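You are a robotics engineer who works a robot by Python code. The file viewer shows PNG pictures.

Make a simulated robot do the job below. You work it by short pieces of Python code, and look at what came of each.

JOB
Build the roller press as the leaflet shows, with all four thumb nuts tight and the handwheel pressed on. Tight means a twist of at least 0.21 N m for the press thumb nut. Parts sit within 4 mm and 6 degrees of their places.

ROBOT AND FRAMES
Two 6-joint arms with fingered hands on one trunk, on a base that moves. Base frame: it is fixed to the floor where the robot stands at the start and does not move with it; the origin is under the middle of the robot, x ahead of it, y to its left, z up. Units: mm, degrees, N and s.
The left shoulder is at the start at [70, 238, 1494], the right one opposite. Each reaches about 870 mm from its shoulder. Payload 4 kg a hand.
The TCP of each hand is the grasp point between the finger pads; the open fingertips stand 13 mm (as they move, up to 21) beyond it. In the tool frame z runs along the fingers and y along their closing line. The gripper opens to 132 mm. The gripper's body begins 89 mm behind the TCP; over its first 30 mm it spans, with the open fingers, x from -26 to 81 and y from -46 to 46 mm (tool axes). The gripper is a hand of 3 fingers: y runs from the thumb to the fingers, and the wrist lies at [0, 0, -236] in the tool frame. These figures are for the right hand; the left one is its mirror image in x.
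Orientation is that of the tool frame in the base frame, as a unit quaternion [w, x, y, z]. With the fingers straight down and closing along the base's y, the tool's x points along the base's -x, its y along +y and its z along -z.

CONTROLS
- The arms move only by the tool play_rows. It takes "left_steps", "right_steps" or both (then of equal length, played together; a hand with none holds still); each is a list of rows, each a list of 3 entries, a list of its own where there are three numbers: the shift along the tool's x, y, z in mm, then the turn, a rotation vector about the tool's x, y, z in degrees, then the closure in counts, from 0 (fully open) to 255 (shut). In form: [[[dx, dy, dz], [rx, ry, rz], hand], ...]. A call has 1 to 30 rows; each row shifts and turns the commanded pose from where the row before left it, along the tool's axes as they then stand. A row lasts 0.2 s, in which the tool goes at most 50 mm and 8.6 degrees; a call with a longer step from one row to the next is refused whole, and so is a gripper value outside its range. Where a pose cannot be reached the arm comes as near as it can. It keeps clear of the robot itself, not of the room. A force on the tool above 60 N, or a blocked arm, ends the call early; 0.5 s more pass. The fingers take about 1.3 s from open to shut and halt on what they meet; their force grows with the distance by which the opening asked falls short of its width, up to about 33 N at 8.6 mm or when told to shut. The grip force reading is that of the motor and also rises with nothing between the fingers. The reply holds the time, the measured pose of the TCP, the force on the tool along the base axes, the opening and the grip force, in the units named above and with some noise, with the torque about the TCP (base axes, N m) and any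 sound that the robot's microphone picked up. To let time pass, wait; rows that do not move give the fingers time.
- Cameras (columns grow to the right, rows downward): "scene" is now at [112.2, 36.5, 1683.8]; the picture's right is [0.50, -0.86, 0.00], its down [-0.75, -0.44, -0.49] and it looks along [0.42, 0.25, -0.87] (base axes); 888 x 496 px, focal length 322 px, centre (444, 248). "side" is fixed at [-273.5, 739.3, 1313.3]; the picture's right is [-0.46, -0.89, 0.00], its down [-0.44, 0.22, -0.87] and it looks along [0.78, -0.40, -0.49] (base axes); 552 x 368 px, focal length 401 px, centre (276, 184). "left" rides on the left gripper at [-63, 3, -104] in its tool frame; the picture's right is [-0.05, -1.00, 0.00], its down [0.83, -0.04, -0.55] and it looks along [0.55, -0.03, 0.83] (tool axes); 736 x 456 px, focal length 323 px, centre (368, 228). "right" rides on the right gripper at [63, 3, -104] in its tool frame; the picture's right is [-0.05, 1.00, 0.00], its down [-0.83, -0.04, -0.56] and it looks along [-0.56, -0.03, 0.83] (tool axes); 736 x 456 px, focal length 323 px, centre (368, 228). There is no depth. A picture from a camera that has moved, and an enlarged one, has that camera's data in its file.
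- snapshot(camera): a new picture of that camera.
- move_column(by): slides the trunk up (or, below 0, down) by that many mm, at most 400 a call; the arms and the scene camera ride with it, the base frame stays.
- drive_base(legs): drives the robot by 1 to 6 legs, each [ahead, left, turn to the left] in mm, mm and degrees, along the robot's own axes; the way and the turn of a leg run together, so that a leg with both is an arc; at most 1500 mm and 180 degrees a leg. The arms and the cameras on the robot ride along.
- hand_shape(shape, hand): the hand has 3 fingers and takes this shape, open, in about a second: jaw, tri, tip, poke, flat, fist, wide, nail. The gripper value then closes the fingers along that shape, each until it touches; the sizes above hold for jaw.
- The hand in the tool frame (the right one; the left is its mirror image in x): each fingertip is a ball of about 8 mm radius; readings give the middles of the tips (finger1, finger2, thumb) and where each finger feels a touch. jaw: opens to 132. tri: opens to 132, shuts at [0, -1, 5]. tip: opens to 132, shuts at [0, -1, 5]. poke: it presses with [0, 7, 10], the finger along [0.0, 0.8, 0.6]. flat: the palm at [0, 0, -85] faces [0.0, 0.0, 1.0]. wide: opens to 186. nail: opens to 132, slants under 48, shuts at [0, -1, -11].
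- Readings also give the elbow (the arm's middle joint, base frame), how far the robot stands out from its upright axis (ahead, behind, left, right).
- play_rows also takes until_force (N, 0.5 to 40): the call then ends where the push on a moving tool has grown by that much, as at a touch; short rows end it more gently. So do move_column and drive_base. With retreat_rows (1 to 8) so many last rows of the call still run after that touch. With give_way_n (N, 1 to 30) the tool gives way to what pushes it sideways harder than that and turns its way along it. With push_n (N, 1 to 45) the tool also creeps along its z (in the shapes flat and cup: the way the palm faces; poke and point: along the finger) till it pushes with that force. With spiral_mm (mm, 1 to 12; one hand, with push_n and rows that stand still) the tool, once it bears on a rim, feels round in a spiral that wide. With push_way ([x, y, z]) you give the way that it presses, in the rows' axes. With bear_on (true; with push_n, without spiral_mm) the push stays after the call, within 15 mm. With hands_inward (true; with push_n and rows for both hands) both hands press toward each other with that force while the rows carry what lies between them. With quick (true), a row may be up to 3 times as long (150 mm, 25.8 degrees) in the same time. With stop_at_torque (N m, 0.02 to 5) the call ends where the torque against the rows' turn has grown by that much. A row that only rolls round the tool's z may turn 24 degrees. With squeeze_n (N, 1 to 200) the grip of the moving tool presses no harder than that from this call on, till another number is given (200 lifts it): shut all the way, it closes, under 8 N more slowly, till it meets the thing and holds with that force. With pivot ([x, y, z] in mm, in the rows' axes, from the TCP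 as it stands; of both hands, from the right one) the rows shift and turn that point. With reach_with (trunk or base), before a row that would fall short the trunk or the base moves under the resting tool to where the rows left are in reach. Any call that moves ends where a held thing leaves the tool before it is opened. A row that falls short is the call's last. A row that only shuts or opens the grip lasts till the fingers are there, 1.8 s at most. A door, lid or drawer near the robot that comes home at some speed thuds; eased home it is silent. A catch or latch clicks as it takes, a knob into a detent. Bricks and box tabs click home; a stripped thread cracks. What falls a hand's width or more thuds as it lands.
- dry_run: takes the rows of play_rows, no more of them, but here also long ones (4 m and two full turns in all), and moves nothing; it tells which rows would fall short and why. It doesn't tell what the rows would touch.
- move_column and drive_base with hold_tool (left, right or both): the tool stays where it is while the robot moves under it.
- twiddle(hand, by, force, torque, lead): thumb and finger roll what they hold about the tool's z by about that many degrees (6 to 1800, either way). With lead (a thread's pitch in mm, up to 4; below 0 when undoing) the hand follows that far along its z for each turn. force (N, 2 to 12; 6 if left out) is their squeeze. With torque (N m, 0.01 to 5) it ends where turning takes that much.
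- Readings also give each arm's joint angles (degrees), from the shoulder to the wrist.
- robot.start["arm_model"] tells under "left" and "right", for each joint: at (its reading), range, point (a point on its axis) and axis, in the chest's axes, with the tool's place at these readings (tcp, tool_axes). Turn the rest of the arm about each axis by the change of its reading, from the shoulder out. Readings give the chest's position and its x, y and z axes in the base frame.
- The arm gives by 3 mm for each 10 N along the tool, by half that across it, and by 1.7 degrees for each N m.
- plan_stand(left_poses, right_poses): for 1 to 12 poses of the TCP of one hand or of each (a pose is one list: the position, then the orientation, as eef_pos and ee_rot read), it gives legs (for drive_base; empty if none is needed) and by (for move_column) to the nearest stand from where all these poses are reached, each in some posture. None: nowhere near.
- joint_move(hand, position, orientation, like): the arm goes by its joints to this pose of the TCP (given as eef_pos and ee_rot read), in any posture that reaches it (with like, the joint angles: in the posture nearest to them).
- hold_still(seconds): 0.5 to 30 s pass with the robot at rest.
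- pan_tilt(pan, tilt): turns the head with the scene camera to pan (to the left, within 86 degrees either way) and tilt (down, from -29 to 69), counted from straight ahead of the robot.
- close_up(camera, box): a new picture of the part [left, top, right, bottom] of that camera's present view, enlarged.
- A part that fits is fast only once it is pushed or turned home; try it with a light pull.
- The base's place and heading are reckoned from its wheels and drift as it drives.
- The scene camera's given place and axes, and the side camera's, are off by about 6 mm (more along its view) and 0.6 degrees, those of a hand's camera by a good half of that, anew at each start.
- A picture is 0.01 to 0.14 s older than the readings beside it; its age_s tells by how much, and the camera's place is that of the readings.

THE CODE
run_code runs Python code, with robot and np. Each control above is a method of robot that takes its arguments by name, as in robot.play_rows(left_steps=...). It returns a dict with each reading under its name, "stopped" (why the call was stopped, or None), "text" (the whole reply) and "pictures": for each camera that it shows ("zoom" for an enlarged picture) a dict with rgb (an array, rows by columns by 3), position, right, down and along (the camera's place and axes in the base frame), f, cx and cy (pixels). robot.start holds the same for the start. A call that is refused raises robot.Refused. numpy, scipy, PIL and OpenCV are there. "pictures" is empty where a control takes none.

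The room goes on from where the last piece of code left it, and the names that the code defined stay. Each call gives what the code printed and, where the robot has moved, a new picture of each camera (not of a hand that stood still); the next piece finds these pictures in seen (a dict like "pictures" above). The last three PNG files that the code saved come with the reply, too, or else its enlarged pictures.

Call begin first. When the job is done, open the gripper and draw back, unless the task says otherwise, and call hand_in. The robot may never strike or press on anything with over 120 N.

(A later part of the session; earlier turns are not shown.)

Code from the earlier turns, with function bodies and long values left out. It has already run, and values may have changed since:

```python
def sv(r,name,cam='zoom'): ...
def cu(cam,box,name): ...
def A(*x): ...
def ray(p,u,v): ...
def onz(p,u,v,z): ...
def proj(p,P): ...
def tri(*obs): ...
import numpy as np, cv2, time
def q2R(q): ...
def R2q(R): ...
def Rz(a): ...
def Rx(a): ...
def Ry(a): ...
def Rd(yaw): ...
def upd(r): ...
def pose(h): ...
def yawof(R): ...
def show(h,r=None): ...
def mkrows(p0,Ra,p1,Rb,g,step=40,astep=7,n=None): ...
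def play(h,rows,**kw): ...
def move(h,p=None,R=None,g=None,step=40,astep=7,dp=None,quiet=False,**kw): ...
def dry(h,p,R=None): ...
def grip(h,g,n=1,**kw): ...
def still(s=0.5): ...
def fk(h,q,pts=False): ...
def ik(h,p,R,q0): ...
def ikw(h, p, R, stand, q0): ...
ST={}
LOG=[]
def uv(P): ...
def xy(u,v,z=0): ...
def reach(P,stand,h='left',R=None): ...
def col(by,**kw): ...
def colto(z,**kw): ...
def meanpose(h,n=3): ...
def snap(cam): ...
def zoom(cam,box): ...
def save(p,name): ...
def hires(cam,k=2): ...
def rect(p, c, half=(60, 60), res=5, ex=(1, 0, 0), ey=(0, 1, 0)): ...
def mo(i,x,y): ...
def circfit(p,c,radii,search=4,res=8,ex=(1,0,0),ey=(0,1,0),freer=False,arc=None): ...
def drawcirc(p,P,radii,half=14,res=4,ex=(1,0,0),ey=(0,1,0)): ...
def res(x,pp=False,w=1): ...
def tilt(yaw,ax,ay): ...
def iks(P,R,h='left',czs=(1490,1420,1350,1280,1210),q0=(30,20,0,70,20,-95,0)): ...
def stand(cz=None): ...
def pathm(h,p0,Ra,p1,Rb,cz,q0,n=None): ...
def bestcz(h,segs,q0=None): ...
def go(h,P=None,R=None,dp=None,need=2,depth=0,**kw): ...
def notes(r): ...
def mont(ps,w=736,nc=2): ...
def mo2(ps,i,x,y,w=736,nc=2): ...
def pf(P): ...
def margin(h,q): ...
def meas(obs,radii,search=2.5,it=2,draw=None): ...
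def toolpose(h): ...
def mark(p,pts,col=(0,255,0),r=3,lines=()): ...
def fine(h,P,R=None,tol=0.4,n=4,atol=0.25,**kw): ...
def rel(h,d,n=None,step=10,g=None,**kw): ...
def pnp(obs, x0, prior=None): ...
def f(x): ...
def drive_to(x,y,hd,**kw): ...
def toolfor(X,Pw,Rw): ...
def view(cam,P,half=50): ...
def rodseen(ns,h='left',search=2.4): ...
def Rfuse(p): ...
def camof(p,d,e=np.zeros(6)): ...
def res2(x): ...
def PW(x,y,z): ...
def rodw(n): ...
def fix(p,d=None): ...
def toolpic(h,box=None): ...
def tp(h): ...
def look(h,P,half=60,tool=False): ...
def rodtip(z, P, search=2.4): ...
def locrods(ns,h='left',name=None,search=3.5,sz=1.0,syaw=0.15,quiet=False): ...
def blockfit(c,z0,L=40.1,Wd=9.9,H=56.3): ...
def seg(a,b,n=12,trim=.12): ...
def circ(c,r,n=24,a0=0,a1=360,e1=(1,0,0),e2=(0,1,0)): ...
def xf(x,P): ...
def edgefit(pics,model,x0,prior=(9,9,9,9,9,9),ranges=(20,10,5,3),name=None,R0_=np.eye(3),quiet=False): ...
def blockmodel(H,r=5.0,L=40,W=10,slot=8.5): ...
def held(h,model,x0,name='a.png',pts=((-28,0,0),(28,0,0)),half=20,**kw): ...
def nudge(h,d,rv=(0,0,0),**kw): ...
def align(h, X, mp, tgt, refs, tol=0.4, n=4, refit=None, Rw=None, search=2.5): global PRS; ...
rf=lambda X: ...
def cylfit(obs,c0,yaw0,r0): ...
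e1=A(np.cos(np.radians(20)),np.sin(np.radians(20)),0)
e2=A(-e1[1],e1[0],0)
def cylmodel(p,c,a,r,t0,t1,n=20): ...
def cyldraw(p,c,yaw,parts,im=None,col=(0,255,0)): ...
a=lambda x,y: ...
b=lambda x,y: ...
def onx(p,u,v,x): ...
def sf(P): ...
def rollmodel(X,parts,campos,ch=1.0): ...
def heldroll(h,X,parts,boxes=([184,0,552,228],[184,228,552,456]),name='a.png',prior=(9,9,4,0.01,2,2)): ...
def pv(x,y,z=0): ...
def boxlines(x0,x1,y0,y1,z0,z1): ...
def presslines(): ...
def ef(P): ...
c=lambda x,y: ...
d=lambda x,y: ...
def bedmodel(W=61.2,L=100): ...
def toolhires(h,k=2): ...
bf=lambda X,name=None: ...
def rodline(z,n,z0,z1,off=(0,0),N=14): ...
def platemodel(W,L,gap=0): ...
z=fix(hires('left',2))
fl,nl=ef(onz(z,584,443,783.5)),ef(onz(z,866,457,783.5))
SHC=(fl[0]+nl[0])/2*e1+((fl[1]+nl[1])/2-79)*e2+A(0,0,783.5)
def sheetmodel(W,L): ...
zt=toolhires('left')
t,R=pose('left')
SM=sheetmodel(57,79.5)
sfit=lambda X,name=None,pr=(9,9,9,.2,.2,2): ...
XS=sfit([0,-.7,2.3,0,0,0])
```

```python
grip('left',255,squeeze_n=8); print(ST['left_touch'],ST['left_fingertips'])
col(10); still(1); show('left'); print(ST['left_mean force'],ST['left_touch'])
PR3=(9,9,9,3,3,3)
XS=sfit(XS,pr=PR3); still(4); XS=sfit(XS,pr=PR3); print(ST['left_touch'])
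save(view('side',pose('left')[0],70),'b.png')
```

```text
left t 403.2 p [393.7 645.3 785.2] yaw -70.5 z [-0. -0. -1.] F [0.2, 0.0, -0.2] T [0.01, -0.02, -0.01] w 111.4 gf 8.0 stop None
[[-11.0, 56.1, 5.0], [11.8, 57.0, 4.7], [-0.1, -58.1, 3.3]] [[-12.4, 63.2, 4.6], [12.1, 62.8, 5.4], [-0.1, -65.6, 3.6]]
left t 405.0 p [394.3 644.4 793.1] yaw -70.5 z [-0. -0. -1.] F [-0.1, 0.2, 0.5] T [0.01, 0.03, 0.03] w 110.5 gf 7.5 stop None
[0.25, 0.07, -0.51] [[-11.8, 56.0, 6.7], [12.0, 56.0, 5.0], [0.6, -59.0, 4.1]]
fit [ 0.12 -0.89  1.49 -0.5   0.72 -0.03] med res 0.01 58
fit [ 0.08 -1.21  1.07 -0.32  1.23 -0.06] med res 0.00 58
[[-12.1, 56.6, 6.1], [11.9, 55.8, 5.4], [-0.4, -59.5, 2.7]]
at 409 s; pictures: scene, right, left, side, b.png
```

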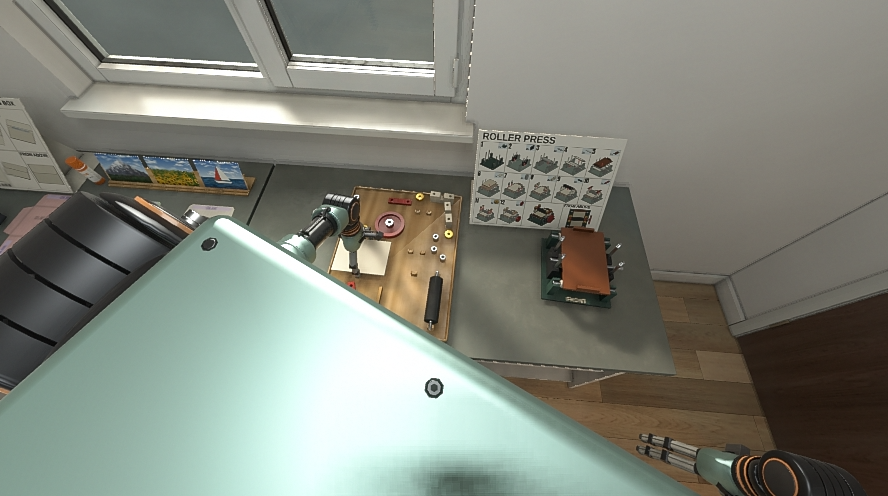

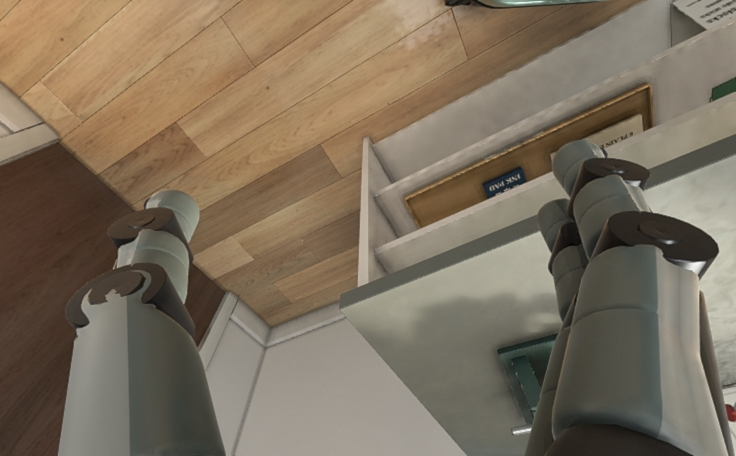

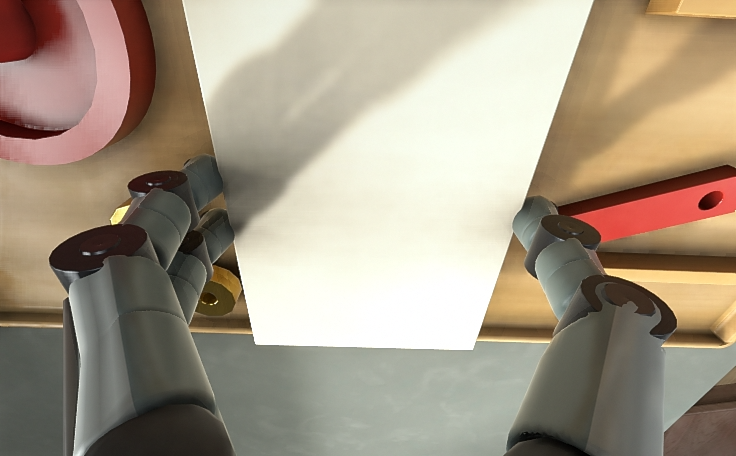

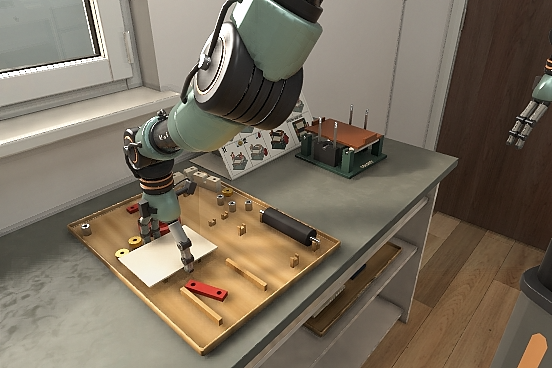

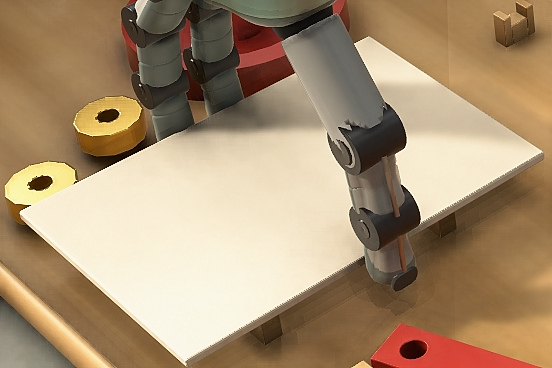

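```python
col(50)
s_=stand(); P=A(s_[0],s_[1],0)+Rz(s_[2])@A(395,405,0); P[2]=870
go('left',P,Rd(219),step=30,astep=6)
drive_to(35,42,-25)
go('left',[565,230,945],Rd(198.2),step=30)
XS=sfit(XS,pr=PR3)
go('left',PW(-45,28,945),Rd(198.2),step=30)
PRS=locrods(['RF','RB'],name='b.png',search=7,syaw=1,sz=2)
XS=sfit(XS,pr=PR3,name='a.png'); print(ST['left_touch'])
```

```text
>> right hand out of reach, approached as far as the arm can: row 1
left t 412.7 p [402.2 575.2 872.8] yaw -141.2 z [ 0.  0. -1.] F [-0.3, 0.6, 0.6] T [-0.02, -0.02, 0.0] w 109.6 gf 8.7 stop None
  >> stopped in leg 2: the held thing left the tool; the commanded pose is now the measured one
base [34.9, 45.9, -25.1] stopped in leg 2: the held thing left the tool; the commanded pose is now the measured one
left t 418.1 p [560.2 230.5 944.2] yaw -161.7 z [-0.  0. -1.] F [-0.2, -0.8, 0.8] T [0.01, -0.05, 0.0] w 26.4 gf 0.1 stop None
fit [-8.73 -2.77 -0.34 -2.85  2.08  0.34] med res 0.30 51
left t 420.7 p [657.2  94.8 943.8] yaw -161.7 z [-0.  0. -1.] F [0.0, 0.4, -0.4] T [0.04, 0.0, 0.02] w 0.0 gf 7.9 stop None
press [640.47  43.85 908.51  17.83] shift [-2.38  2.01  1.17 -0.05] res [-0.   0.   0.  -0.1  0.6 -0. ]
fit [ 2.33 -8.17 -9.34 -6.74 -9.31  1.85] med res 0.90 45
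[[-11.9, 56.5, 6.5], [12.3, 56.3, 6.0], [0.0, -59.0, 3.2]]
at 421 s; pictures: scene, right, left, side, b.png, a.png
```

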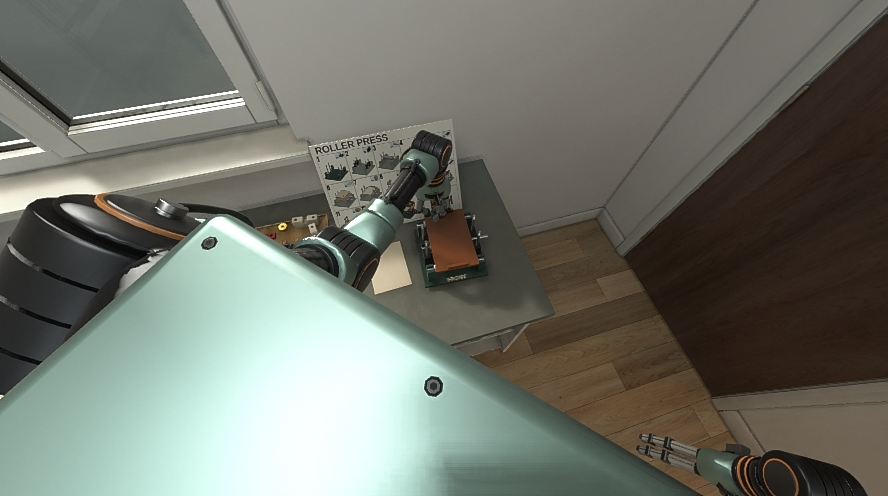

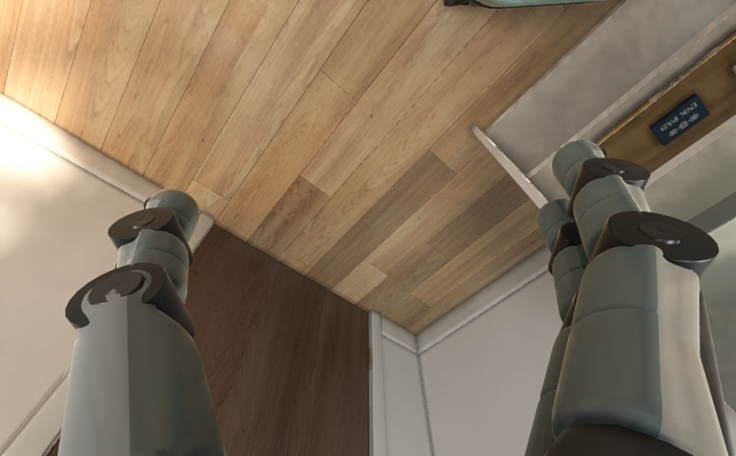

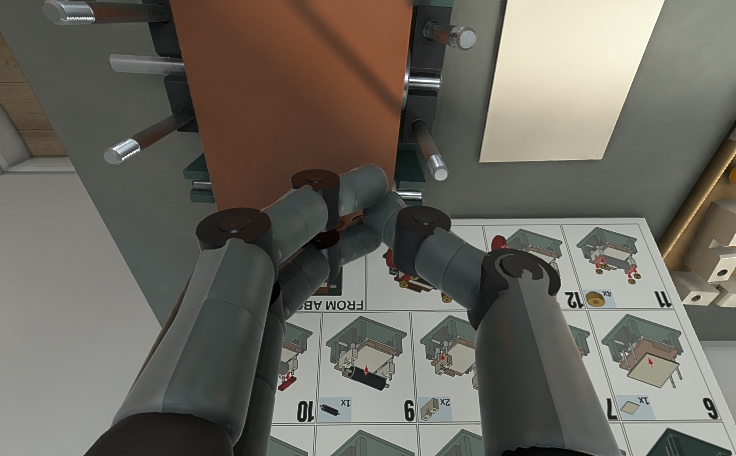

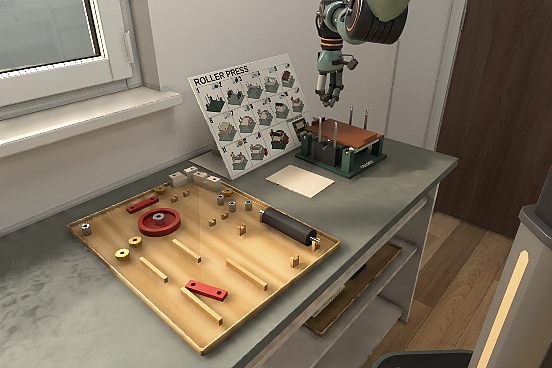

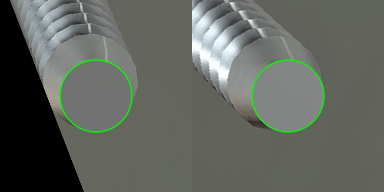

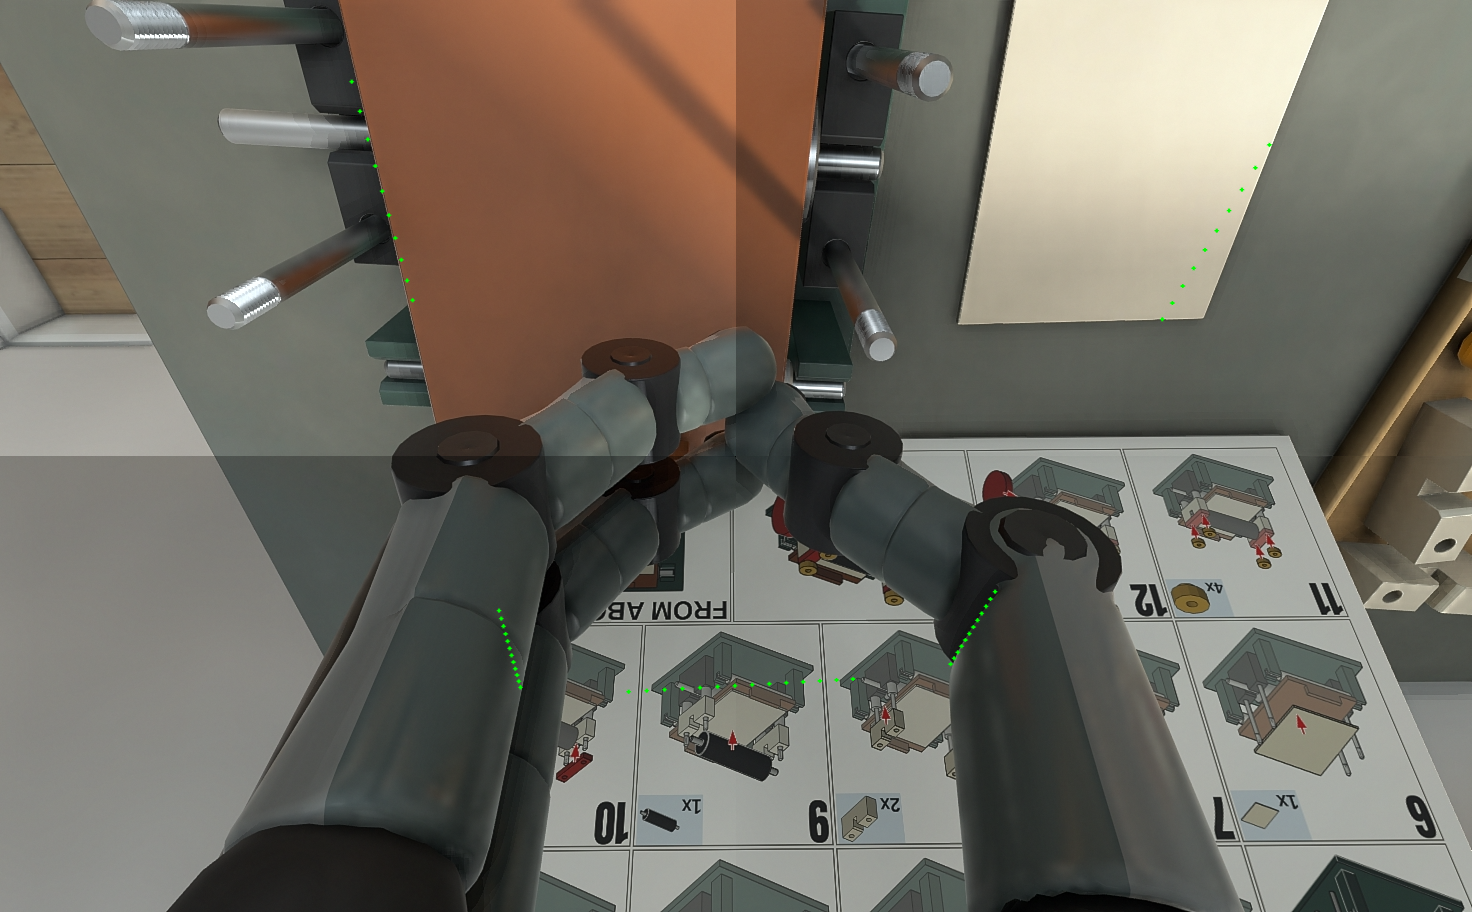

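```python
print([l for l in LOG[-8:] if 'sound' in l.lower() or 'thud' in l.lower()][:1])
lib18=r'''
class Lost(Exception): pass
def upd(r):
    for h in('left','right'):
        for k in(h+'_touch',): ST.pop(k,None) if 'left_eef_pos' in r else None
    for k,v in r.items():
        if k not in('pictures',): ST[k]=v
    if r.get('stopped') and 'left the tool' in r['stopped']: print(r['stopped']); raise Lost()
    return r
'''
open('lib.py','a').write(lib18); exec(lib18)
grip('left',0,squeeze_n=200)
go('left',PW(-120,-20,990),Rd(198)); go('left',PW(-190,-60,940),Rd(198))
z=fix(hires('left',2)); save(z,'a.png')
```

```text
[]
left t 421.9 p [657.2  94.7 943.5] yaw -161.7 z [ 0.  0. -1.] F [0.2, 0.4, 0.4] T [0.0, 0.03, 0.04] w 131.3 gf 0.0 stop None
left t 423.0 p [587.  154.5 991.4] yaw -162.3 z [ 0.  0. -1.] F [0.1, 0.1, -0.1] T [-0.02, 0.01, 0.0] w 131.5 gf 0.0 stop None
left t 424.2 p [524.5 202.4 939.1] yaw -162.3 z [-0. -0. -1.] F [-0.1, 0.8, 0.7] T [0.01, 0.04, -0.01] w 131.5 gf 0.1 stop None
at 424 s; pictures: scene, left, side, a.png
```

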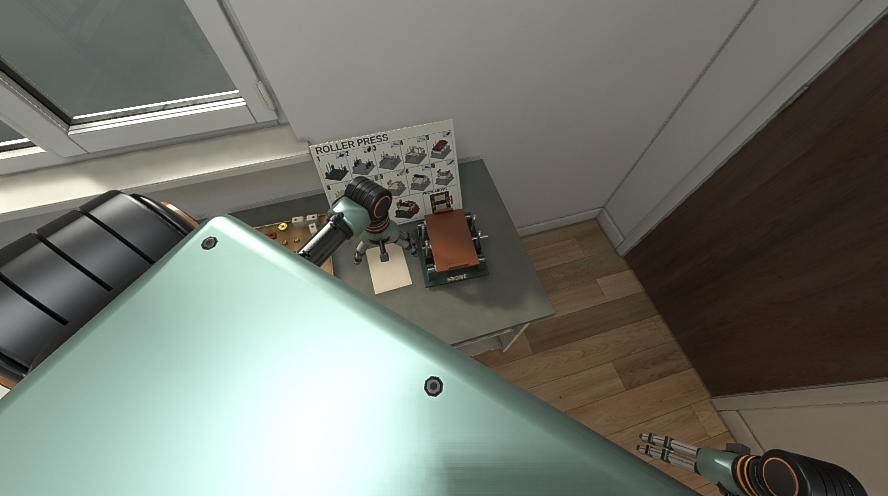

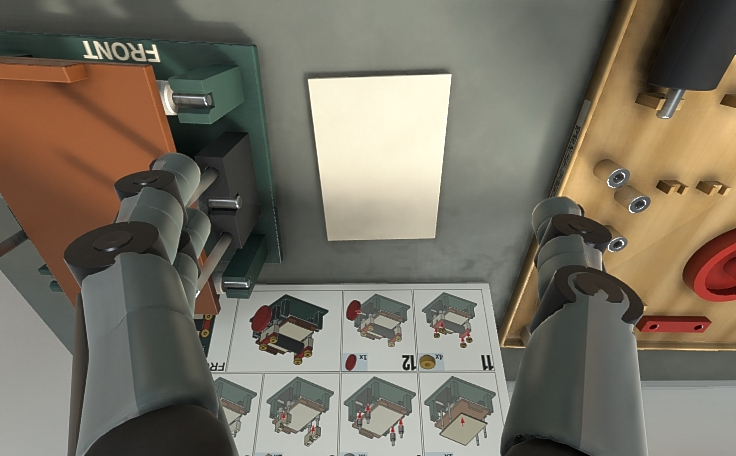

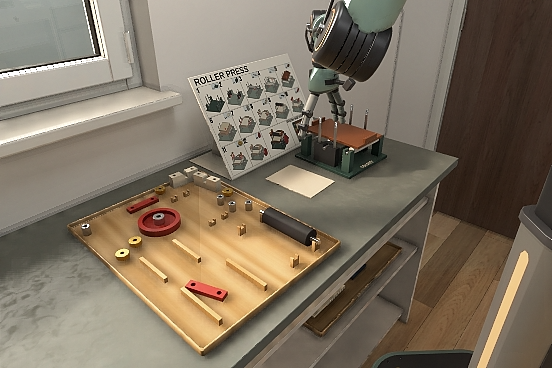

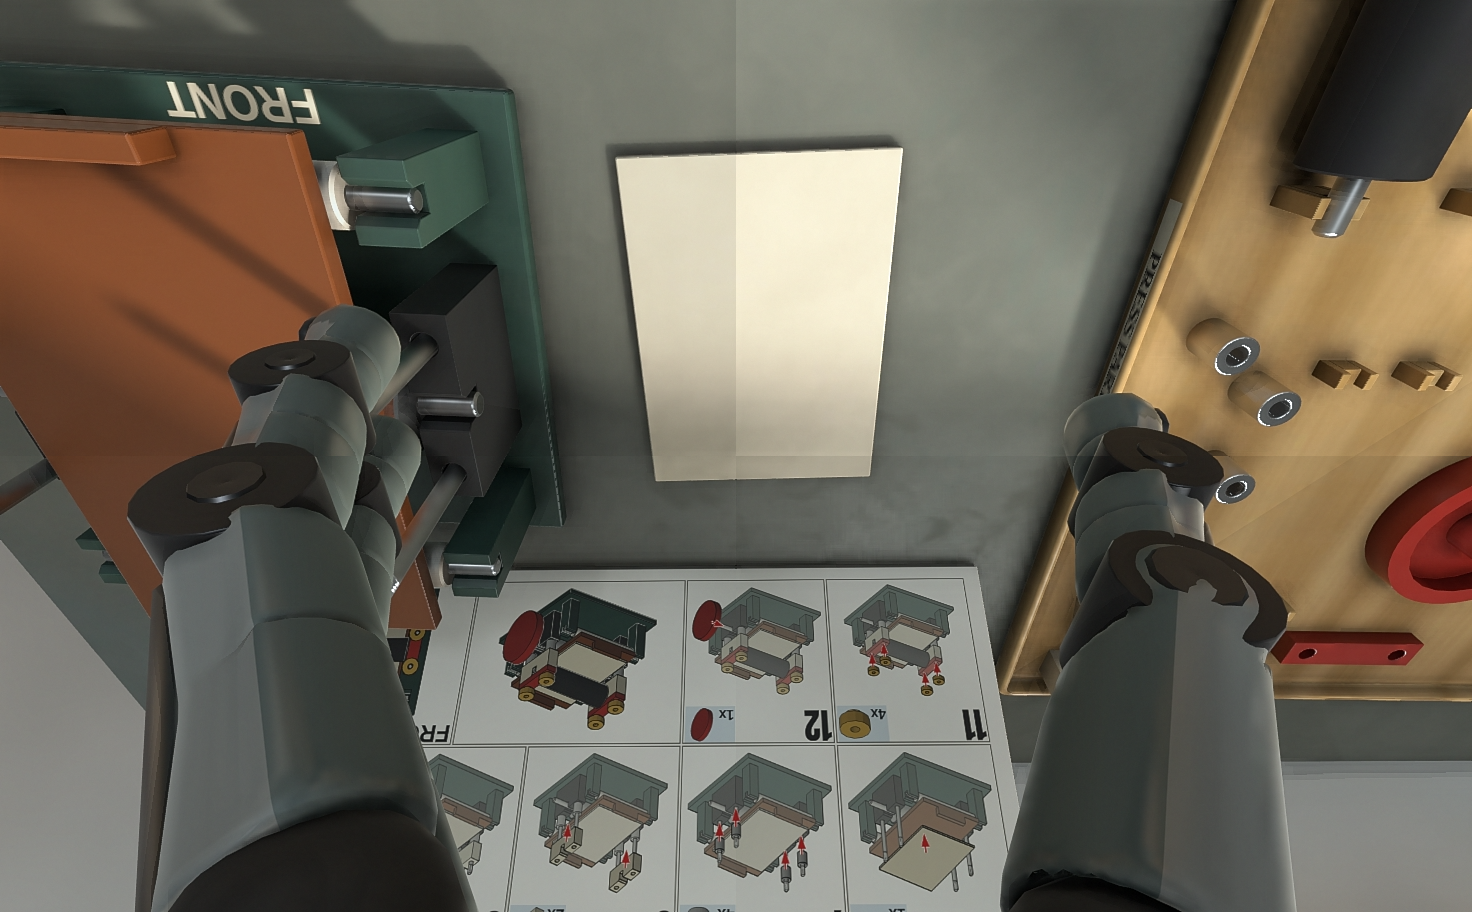

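```python
cs=np.array([onz(z,*u,768.5) for u in[(616,157),(902,149),(870,476),(656,481)]]); print(cs,[np.linalg.norm(cs[i]-cs[i-1]) for i in range(4)])
SC0=cs.mean(0); d=cs[2]+cs[3]-cs[0]-cs[1]; sy=np.degrees(np.arctan2(d[1],d[0])); print(SC0,uv(SC0),sy)
s_=xy(-25,20); drive_to(s_[0],s_[1],-22)
grip('left',110,n=2)
go('left',[SC0[0],SC0[1],900],Rd(sy+90)); print(ST['left_joint angles'])
print(bestcz('left',[(A(SC0[0],SC0[1],781),Rd(sy+90)),(xy(368,15,781),Rd(201))]))
```

```text
[[519.41 147.96 768.5 ]
 [477.16 252.23 768.5 ]
 [622.05 312.32 768.5 ]
 [664.97 207.95 768.5 ]] [np.float64(157.43363028947843), np.float64(112.50178790204497), np.float64(156.84949936626222), np.float64(112.84781625584048)]
[570.9  230.11 768.5 ] [615.49   7.02 768.5 ] 22.461389425339576
base [-31.7, 5.1, -22.1] None
left t 428.3 p [447.1 191.8 938. ] yaw -159.1 z [ 0. -0. -1.] F [-0.3, 1.1, 0.4] T [-0.04, -0.01, -0.03] w 74.4 gf 0.0 stop None
left t 431.4 p [570.4 230.8 900.4] yaw 112.4 z [-0.  0. -1.] F [0.4, 0.6, -0.7] T [-0.02, 0.0, -0.02] w 74.6 gf 0.1 stop None
[14.7, 24.0, 0.0, 63.6, 23.4, -80.6, -146.1]
(15, np.float64(-61.700000000000045), np.int64(1430))
at 431 s; pictures: scene, right, left, side
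```

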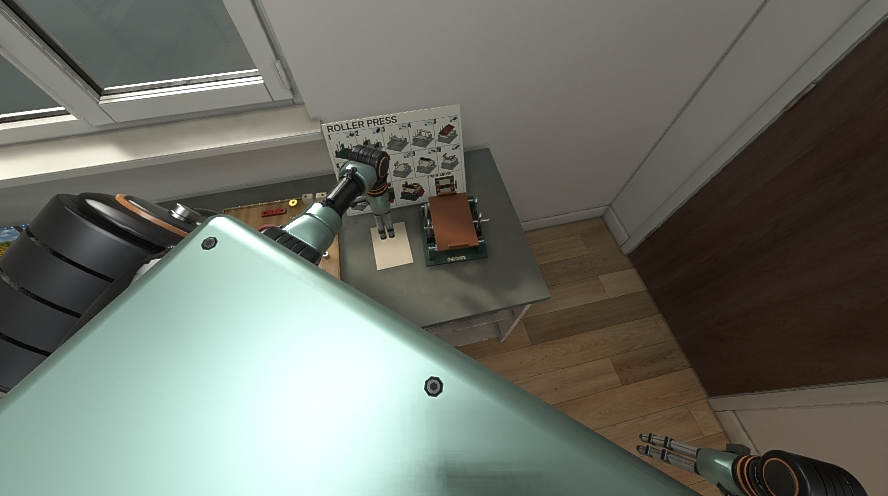

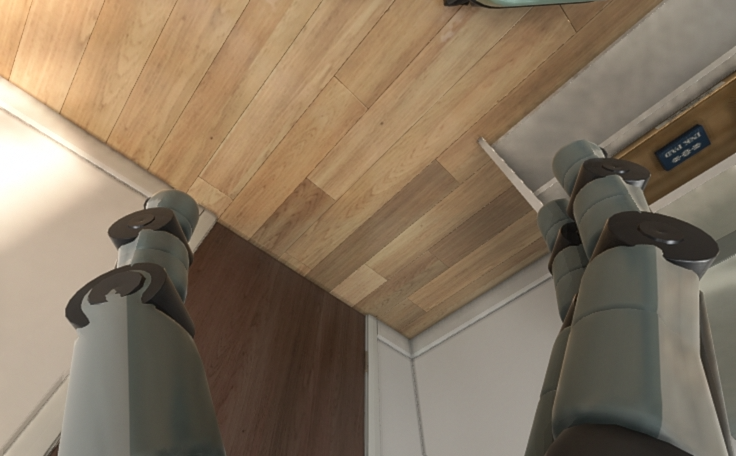

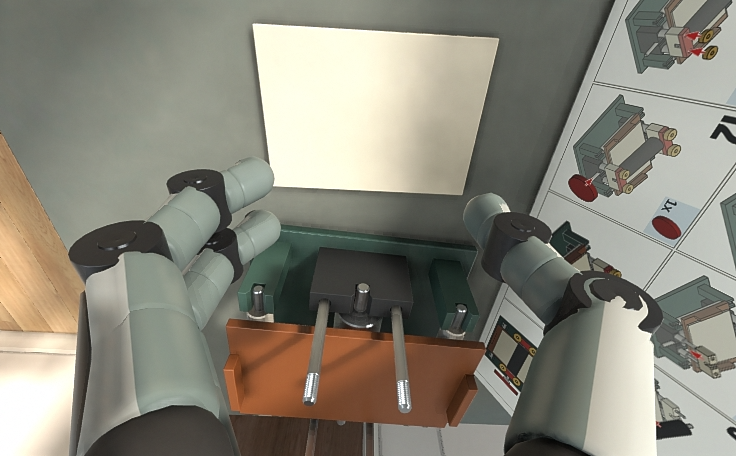

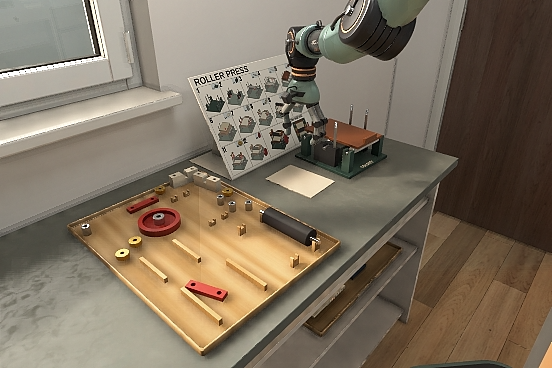

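```python
t,R=pose('left'); nudge('left',R@A(10,0,0))
col(-60); move('left',dp=[0,0,-48])
r=rel('left',[0,0,-21],step=0.7,until_force=2.5); print(ST.get('left_touch'))
def sheetcorners(name=None,z0=None):
    z=fix(hires('left',2)); 
    if name: save(z,name)
    return z
z0=toolpic('left'); save(z0,'b.png')
eu=xy(1,0); ev=xy(0,1)
r=rel('left',-40*eu,step=5,push_n=4); print(ST.get('left_touch'))
```

```text
left t 434.1 p [576.6 221.5 793.4] yaw 112.6 z [-0.  0. -1.] F [0.4, -0.3, 0.0] T [0.04, 0.0, 0.0] w 74.6 gf 0.1 stop None
Traceback (most recent call last):
  File "code92", line 4, in <module>
    r=rel('left',[0,0,-21],step=0.7,until_force=2.5); print(ST.get('left_touch'))
Refused: the rows must be a list of 1 to 30 entries
at 434 s; pictures: scene, right, left, side
```

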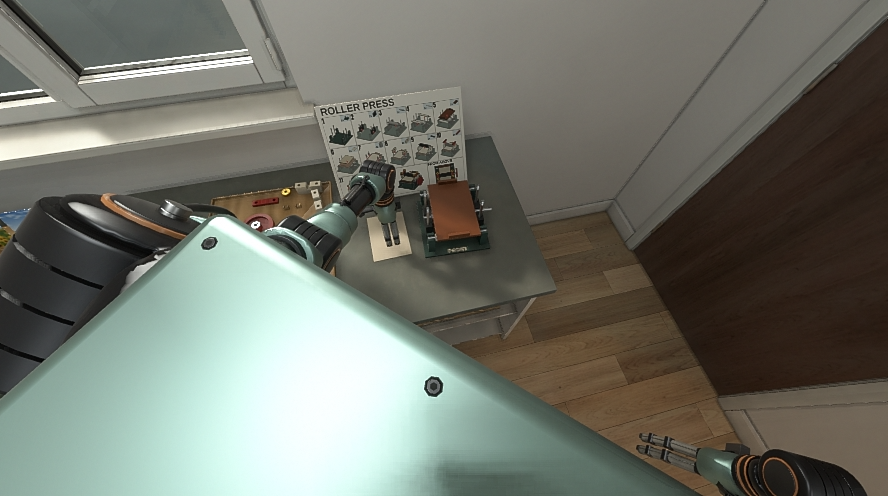

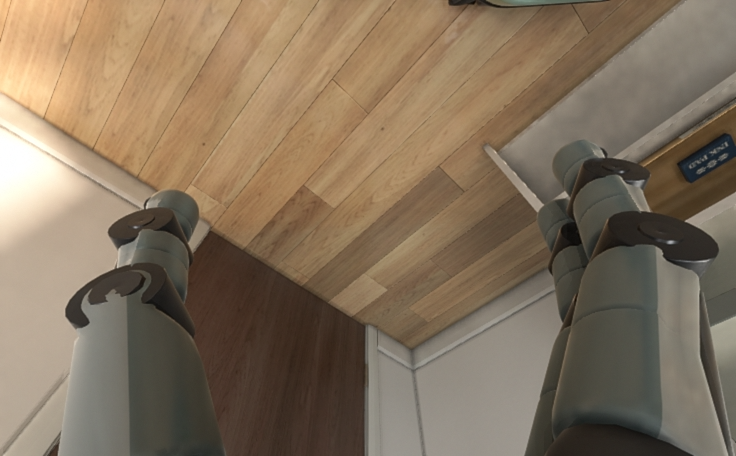

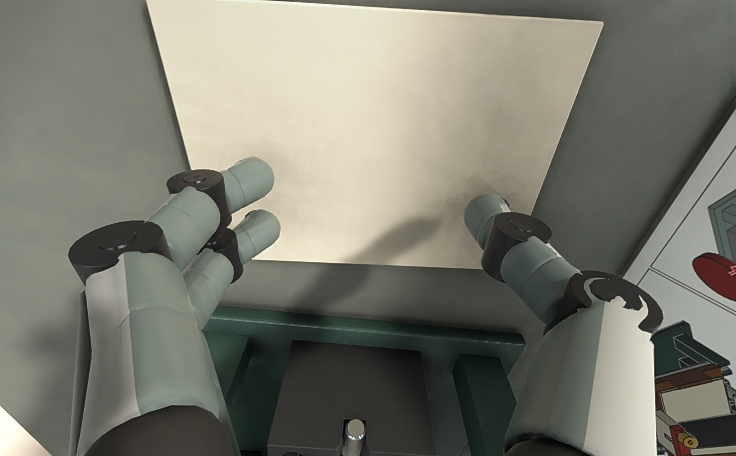

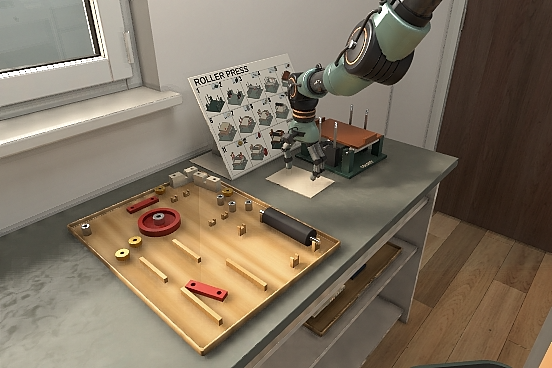

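```python
r=rel('left',[0,0,-20],step=0.8,until_force=2.5); print(ST.get('left_touch'))
z0=toolpic('left'); save(z0,'b.png')
eu=xy(1,0); ev=xy(0,1)
r=rel('left',-40*eu,step=5,push_n=4); print(ST.get('left_touch'))
```

```text
>> stopped in row 22 (left hand): the force on the tool changed by as much as was asked; the commanded pose now lies on the row's line, as far along as the tool got
left t 438.9 p [573.2 222.3 777.3] yaw 112.6 z [-0.  0. -1.] F [0.2, 0.4, 0.2] T [0.02, 0.01, -0.05] w 75.0 gf 0.0 stop stopped in row 22 (left hand): the force on the tool changed by as much as was asked; the commanded pose now lies on the row's line, as far along as the tool got
[None, [13.7, 47.4, 13.6], None]
left t 441.0 p [537.7 208.  778. ] yaw 112.6 z [-0.  0. -1.] F [1.0, 0.0, 1.7] T [0.04, -0.09, 0.01] w 76.6 gf 0.1 stop None
[None, None, [1.6, -53.5, 12.8]]
at 441 s; pictures: scene, left, side, b.png
```

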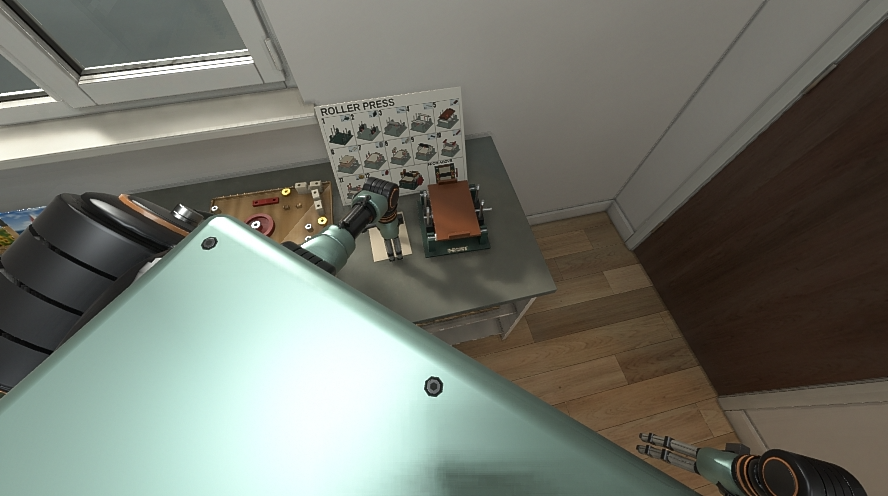

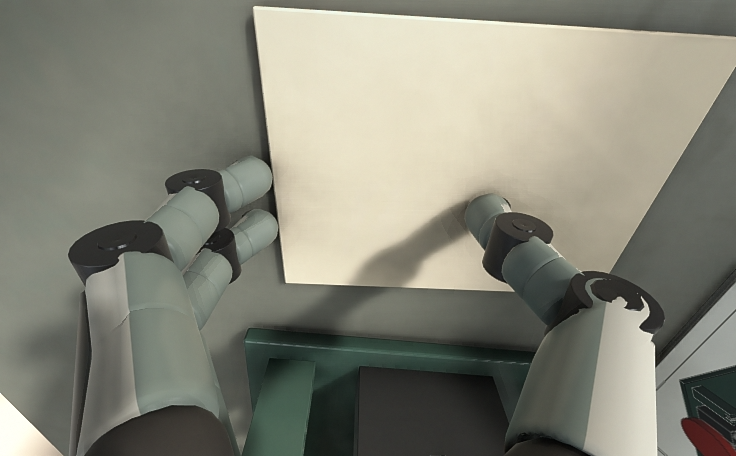

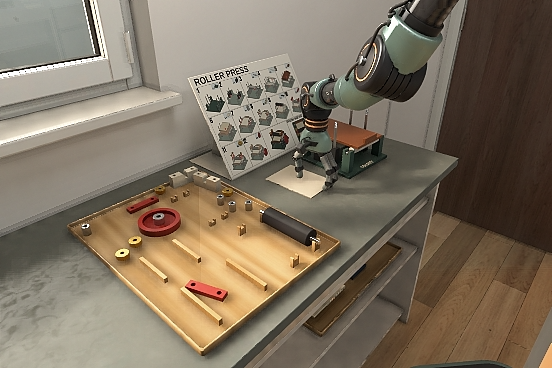

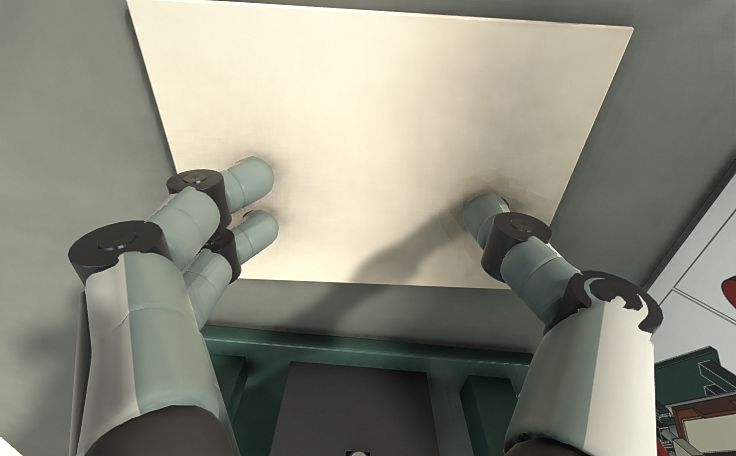

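```python
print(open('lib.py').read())
rel('left',[0,0,60],15)
show()
```

```text
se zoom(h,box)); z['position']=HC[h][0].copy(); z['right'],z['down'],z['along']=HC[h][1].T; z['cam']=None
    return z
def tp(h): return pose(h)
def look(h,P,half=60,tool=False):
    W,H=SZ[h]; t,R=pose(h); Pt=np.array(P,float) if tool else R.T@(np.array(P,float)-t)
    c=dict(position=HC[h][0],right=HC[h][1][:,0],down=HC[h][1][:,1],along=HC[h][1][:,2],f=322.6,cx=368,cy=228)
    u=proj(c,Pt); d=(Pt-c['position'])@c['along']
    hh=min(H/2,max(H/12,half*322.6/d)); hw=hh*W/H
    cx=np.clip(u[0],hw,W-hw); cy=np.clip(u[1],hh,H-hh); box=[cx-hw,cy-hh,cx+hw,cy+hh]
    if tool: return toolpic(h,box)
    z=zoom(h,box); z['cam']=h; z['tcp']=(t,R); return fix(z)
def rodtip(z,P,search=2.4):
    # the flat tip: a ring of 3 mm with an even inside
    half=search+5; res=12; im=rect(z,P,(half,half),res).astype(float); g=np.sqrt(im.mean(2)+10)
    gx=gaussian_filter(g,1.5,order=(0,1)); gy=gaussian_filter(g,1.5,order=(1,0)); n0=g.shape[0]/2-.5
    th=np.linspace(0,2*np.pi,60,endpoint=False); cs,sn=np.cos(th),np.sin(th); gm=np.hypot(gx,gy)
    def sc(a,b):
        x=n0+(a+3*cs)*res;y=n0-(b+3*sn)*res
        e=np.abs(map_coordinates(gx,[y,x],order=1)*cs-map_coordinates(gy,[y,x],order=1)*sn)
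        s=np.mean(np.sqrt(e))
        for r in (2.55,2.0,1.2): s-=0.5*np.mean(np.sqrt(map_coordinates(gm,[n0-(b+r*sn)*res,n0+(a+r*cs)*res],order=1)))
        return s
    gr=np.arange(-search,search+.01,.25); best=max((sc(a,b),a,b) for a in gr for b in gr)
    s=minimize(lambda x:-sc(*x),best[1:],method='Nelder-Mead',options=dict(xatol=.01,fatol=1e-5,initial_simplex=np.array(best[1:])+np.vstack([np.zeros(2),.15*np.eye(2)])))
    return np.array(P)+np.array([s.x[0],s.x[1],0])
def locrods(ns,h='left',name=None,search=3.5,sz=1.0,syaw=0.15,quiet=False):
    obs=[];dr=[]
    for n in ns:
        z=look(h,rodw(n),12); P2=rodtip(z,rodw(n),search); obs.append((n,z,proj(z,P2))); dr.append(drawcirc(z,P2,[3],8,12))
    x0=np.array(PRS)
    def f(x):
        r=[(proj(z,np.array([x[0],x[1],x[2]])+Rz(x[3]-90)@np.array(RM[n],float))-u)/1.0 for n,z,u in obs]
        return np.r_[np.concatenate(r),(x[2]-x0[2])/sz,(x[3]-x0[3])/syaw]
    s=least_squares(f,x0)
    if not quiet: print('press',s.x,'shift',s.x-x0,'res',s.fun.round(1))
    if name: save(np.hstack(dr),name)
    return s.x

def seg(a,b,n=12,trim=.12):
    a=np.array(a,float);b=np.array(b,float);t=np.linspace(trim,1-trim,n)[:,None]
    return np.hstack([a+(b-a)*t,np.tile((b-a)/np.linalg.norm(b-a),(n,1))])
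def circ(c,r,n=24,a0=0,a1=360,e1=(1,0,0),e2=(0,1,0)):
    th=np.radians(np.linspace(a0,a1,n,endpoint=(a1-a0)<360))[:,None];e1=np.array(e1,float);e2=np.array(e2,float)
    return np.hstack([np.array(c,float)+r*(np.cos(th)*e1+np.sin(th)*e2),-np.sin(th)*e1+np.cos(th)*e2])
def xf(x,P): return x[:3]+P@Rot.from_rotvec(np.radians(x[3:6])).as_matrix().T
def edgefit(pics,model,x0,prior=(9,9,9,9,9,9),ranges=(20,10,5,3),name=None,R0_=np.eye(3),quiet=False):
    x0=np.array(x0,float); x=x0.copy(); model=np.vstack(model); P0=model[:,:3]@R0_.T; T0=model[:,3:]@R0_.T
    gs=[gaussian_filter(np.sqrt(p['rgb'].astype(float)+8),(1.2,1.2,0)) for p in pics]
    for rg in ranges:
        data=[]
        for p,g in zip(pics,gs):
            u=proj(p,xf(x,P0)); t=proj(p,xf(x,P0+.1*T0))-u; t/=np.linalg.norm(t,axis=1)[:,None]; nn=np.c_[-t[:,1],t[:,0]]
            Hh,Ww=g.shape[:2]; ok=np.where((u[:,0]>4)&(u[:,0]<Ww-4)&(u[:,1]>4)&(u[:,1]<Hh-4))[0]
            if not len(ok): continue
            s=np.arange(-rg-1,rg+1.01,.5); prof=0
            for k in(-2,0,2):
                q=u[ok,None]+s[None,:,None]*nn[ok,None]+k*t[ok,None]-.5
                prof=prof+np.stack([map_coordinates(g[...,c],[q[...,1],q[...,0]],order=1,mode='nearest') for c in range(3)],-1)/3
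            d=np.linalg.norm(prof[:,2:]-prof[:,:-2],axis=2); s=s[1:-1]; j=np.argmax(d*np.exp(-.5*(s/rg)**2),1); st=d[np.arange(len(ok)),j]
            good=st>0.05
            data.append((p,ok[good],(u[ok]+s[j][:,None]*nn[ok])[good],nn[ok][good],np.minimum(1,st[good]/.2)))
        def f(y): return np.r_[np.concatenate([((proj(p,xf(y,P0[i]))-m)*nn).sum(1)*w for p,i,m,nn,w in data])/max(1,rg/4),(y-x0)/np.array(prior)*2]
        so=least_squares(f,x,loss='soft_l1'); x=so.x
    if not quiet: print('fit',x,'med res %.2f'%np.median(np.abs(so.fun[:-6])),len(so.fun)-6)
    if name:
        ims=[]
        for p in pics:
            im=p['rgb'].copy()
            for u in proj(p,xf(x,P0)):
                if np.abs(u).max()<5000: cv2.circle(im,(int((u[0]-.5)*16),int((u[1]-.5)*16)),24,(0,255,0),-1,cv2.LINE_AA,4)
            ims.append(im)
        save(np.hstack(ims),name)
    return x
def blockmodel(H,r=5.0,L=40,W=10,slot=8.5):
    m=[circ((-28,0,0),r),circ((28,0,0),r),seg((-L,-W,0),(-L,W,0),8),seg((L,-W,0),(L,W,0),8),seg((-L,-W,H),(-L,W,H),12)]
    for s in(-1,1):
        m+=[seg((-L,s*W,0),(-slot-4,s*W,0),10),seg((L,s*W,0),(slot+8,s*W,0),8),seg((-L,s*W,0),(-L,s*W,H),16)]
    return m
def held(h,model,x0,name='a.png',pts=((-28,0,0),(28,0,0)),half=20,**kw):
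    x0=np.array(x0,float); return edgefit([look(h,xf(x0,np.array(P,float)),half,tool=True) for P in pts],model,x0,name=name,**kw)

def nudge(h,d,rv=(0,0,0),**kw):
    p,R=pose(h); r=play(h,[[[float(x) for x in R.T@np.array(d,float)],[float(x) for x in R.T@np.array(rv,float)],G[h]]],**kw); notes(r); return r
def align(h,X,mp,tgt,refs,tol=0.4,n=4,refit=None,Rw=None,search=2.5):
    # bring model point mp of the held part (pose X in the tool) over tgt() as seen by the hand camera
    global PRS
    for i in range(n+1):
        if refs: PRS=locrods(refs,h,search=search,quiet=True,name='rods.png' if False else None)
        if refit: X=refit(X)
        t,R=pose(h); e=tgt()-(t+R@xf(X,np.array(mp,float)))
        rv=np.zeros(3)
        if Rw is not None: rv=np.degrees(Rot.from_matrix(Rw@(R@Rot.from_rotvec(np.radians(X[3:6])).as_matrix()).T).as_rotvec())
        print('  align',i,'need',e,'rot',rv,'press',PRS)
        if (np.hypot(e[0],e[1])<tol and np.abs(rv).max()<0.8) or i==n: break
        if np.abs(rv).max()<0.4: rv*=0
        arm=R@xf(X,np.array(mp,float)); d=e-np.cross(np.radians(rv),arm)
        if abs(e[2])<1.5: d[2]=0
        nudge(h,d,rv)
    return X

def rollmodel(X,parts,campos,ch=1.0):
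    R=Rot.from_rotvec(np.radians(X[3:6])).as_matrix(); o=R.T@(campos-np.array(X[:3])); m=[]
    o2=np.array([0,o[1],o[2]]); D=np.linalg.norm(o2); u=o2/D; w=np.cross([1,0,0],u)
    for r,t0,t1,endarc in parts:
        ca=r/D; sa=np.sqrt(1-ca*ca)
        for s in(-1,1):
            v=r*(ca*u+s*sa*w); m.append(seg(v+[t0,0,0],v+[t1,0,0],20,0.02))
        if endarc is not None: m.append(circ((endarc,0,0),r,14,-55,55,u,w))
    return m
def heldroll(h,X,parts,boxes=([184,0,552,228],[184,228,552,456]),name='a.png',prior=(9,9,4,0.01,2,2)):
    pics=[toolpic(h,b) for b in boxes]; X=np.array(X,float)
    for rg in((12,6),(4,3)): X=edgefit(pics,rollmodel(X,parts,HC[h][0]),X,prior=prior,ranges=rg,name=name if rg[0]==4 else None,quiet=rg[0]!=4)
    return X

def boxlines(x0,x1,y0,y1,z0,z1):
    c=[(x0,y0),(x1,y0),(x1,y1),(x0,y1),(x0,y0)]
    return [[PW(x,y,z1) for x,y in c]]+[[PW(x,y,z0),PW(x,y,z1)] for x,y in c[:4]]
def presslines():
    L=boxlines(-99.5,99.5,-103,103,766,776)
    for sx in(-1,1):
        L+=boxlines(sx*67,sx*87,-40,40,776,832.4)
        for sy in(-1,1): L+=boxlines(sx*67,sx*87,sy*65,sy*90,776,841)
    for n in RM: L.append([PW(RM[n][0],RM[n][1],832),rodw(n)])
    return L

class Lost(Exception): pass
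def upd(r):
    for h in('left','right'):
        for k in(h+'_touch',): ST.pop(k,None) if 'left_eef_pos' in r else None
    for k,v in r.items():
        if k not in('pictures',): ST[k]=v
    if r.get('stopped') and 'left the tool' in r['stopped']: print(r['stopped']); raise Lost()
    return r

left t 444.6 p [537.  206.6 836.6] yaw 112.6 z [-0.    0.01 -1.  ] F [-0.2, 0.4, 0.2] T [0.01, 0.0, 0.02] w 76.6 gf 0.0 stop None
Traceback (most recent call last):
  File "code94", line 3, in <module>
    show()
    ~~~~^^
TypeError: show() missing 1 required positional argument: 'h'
at 445 s; pictures: scene, left, side
```

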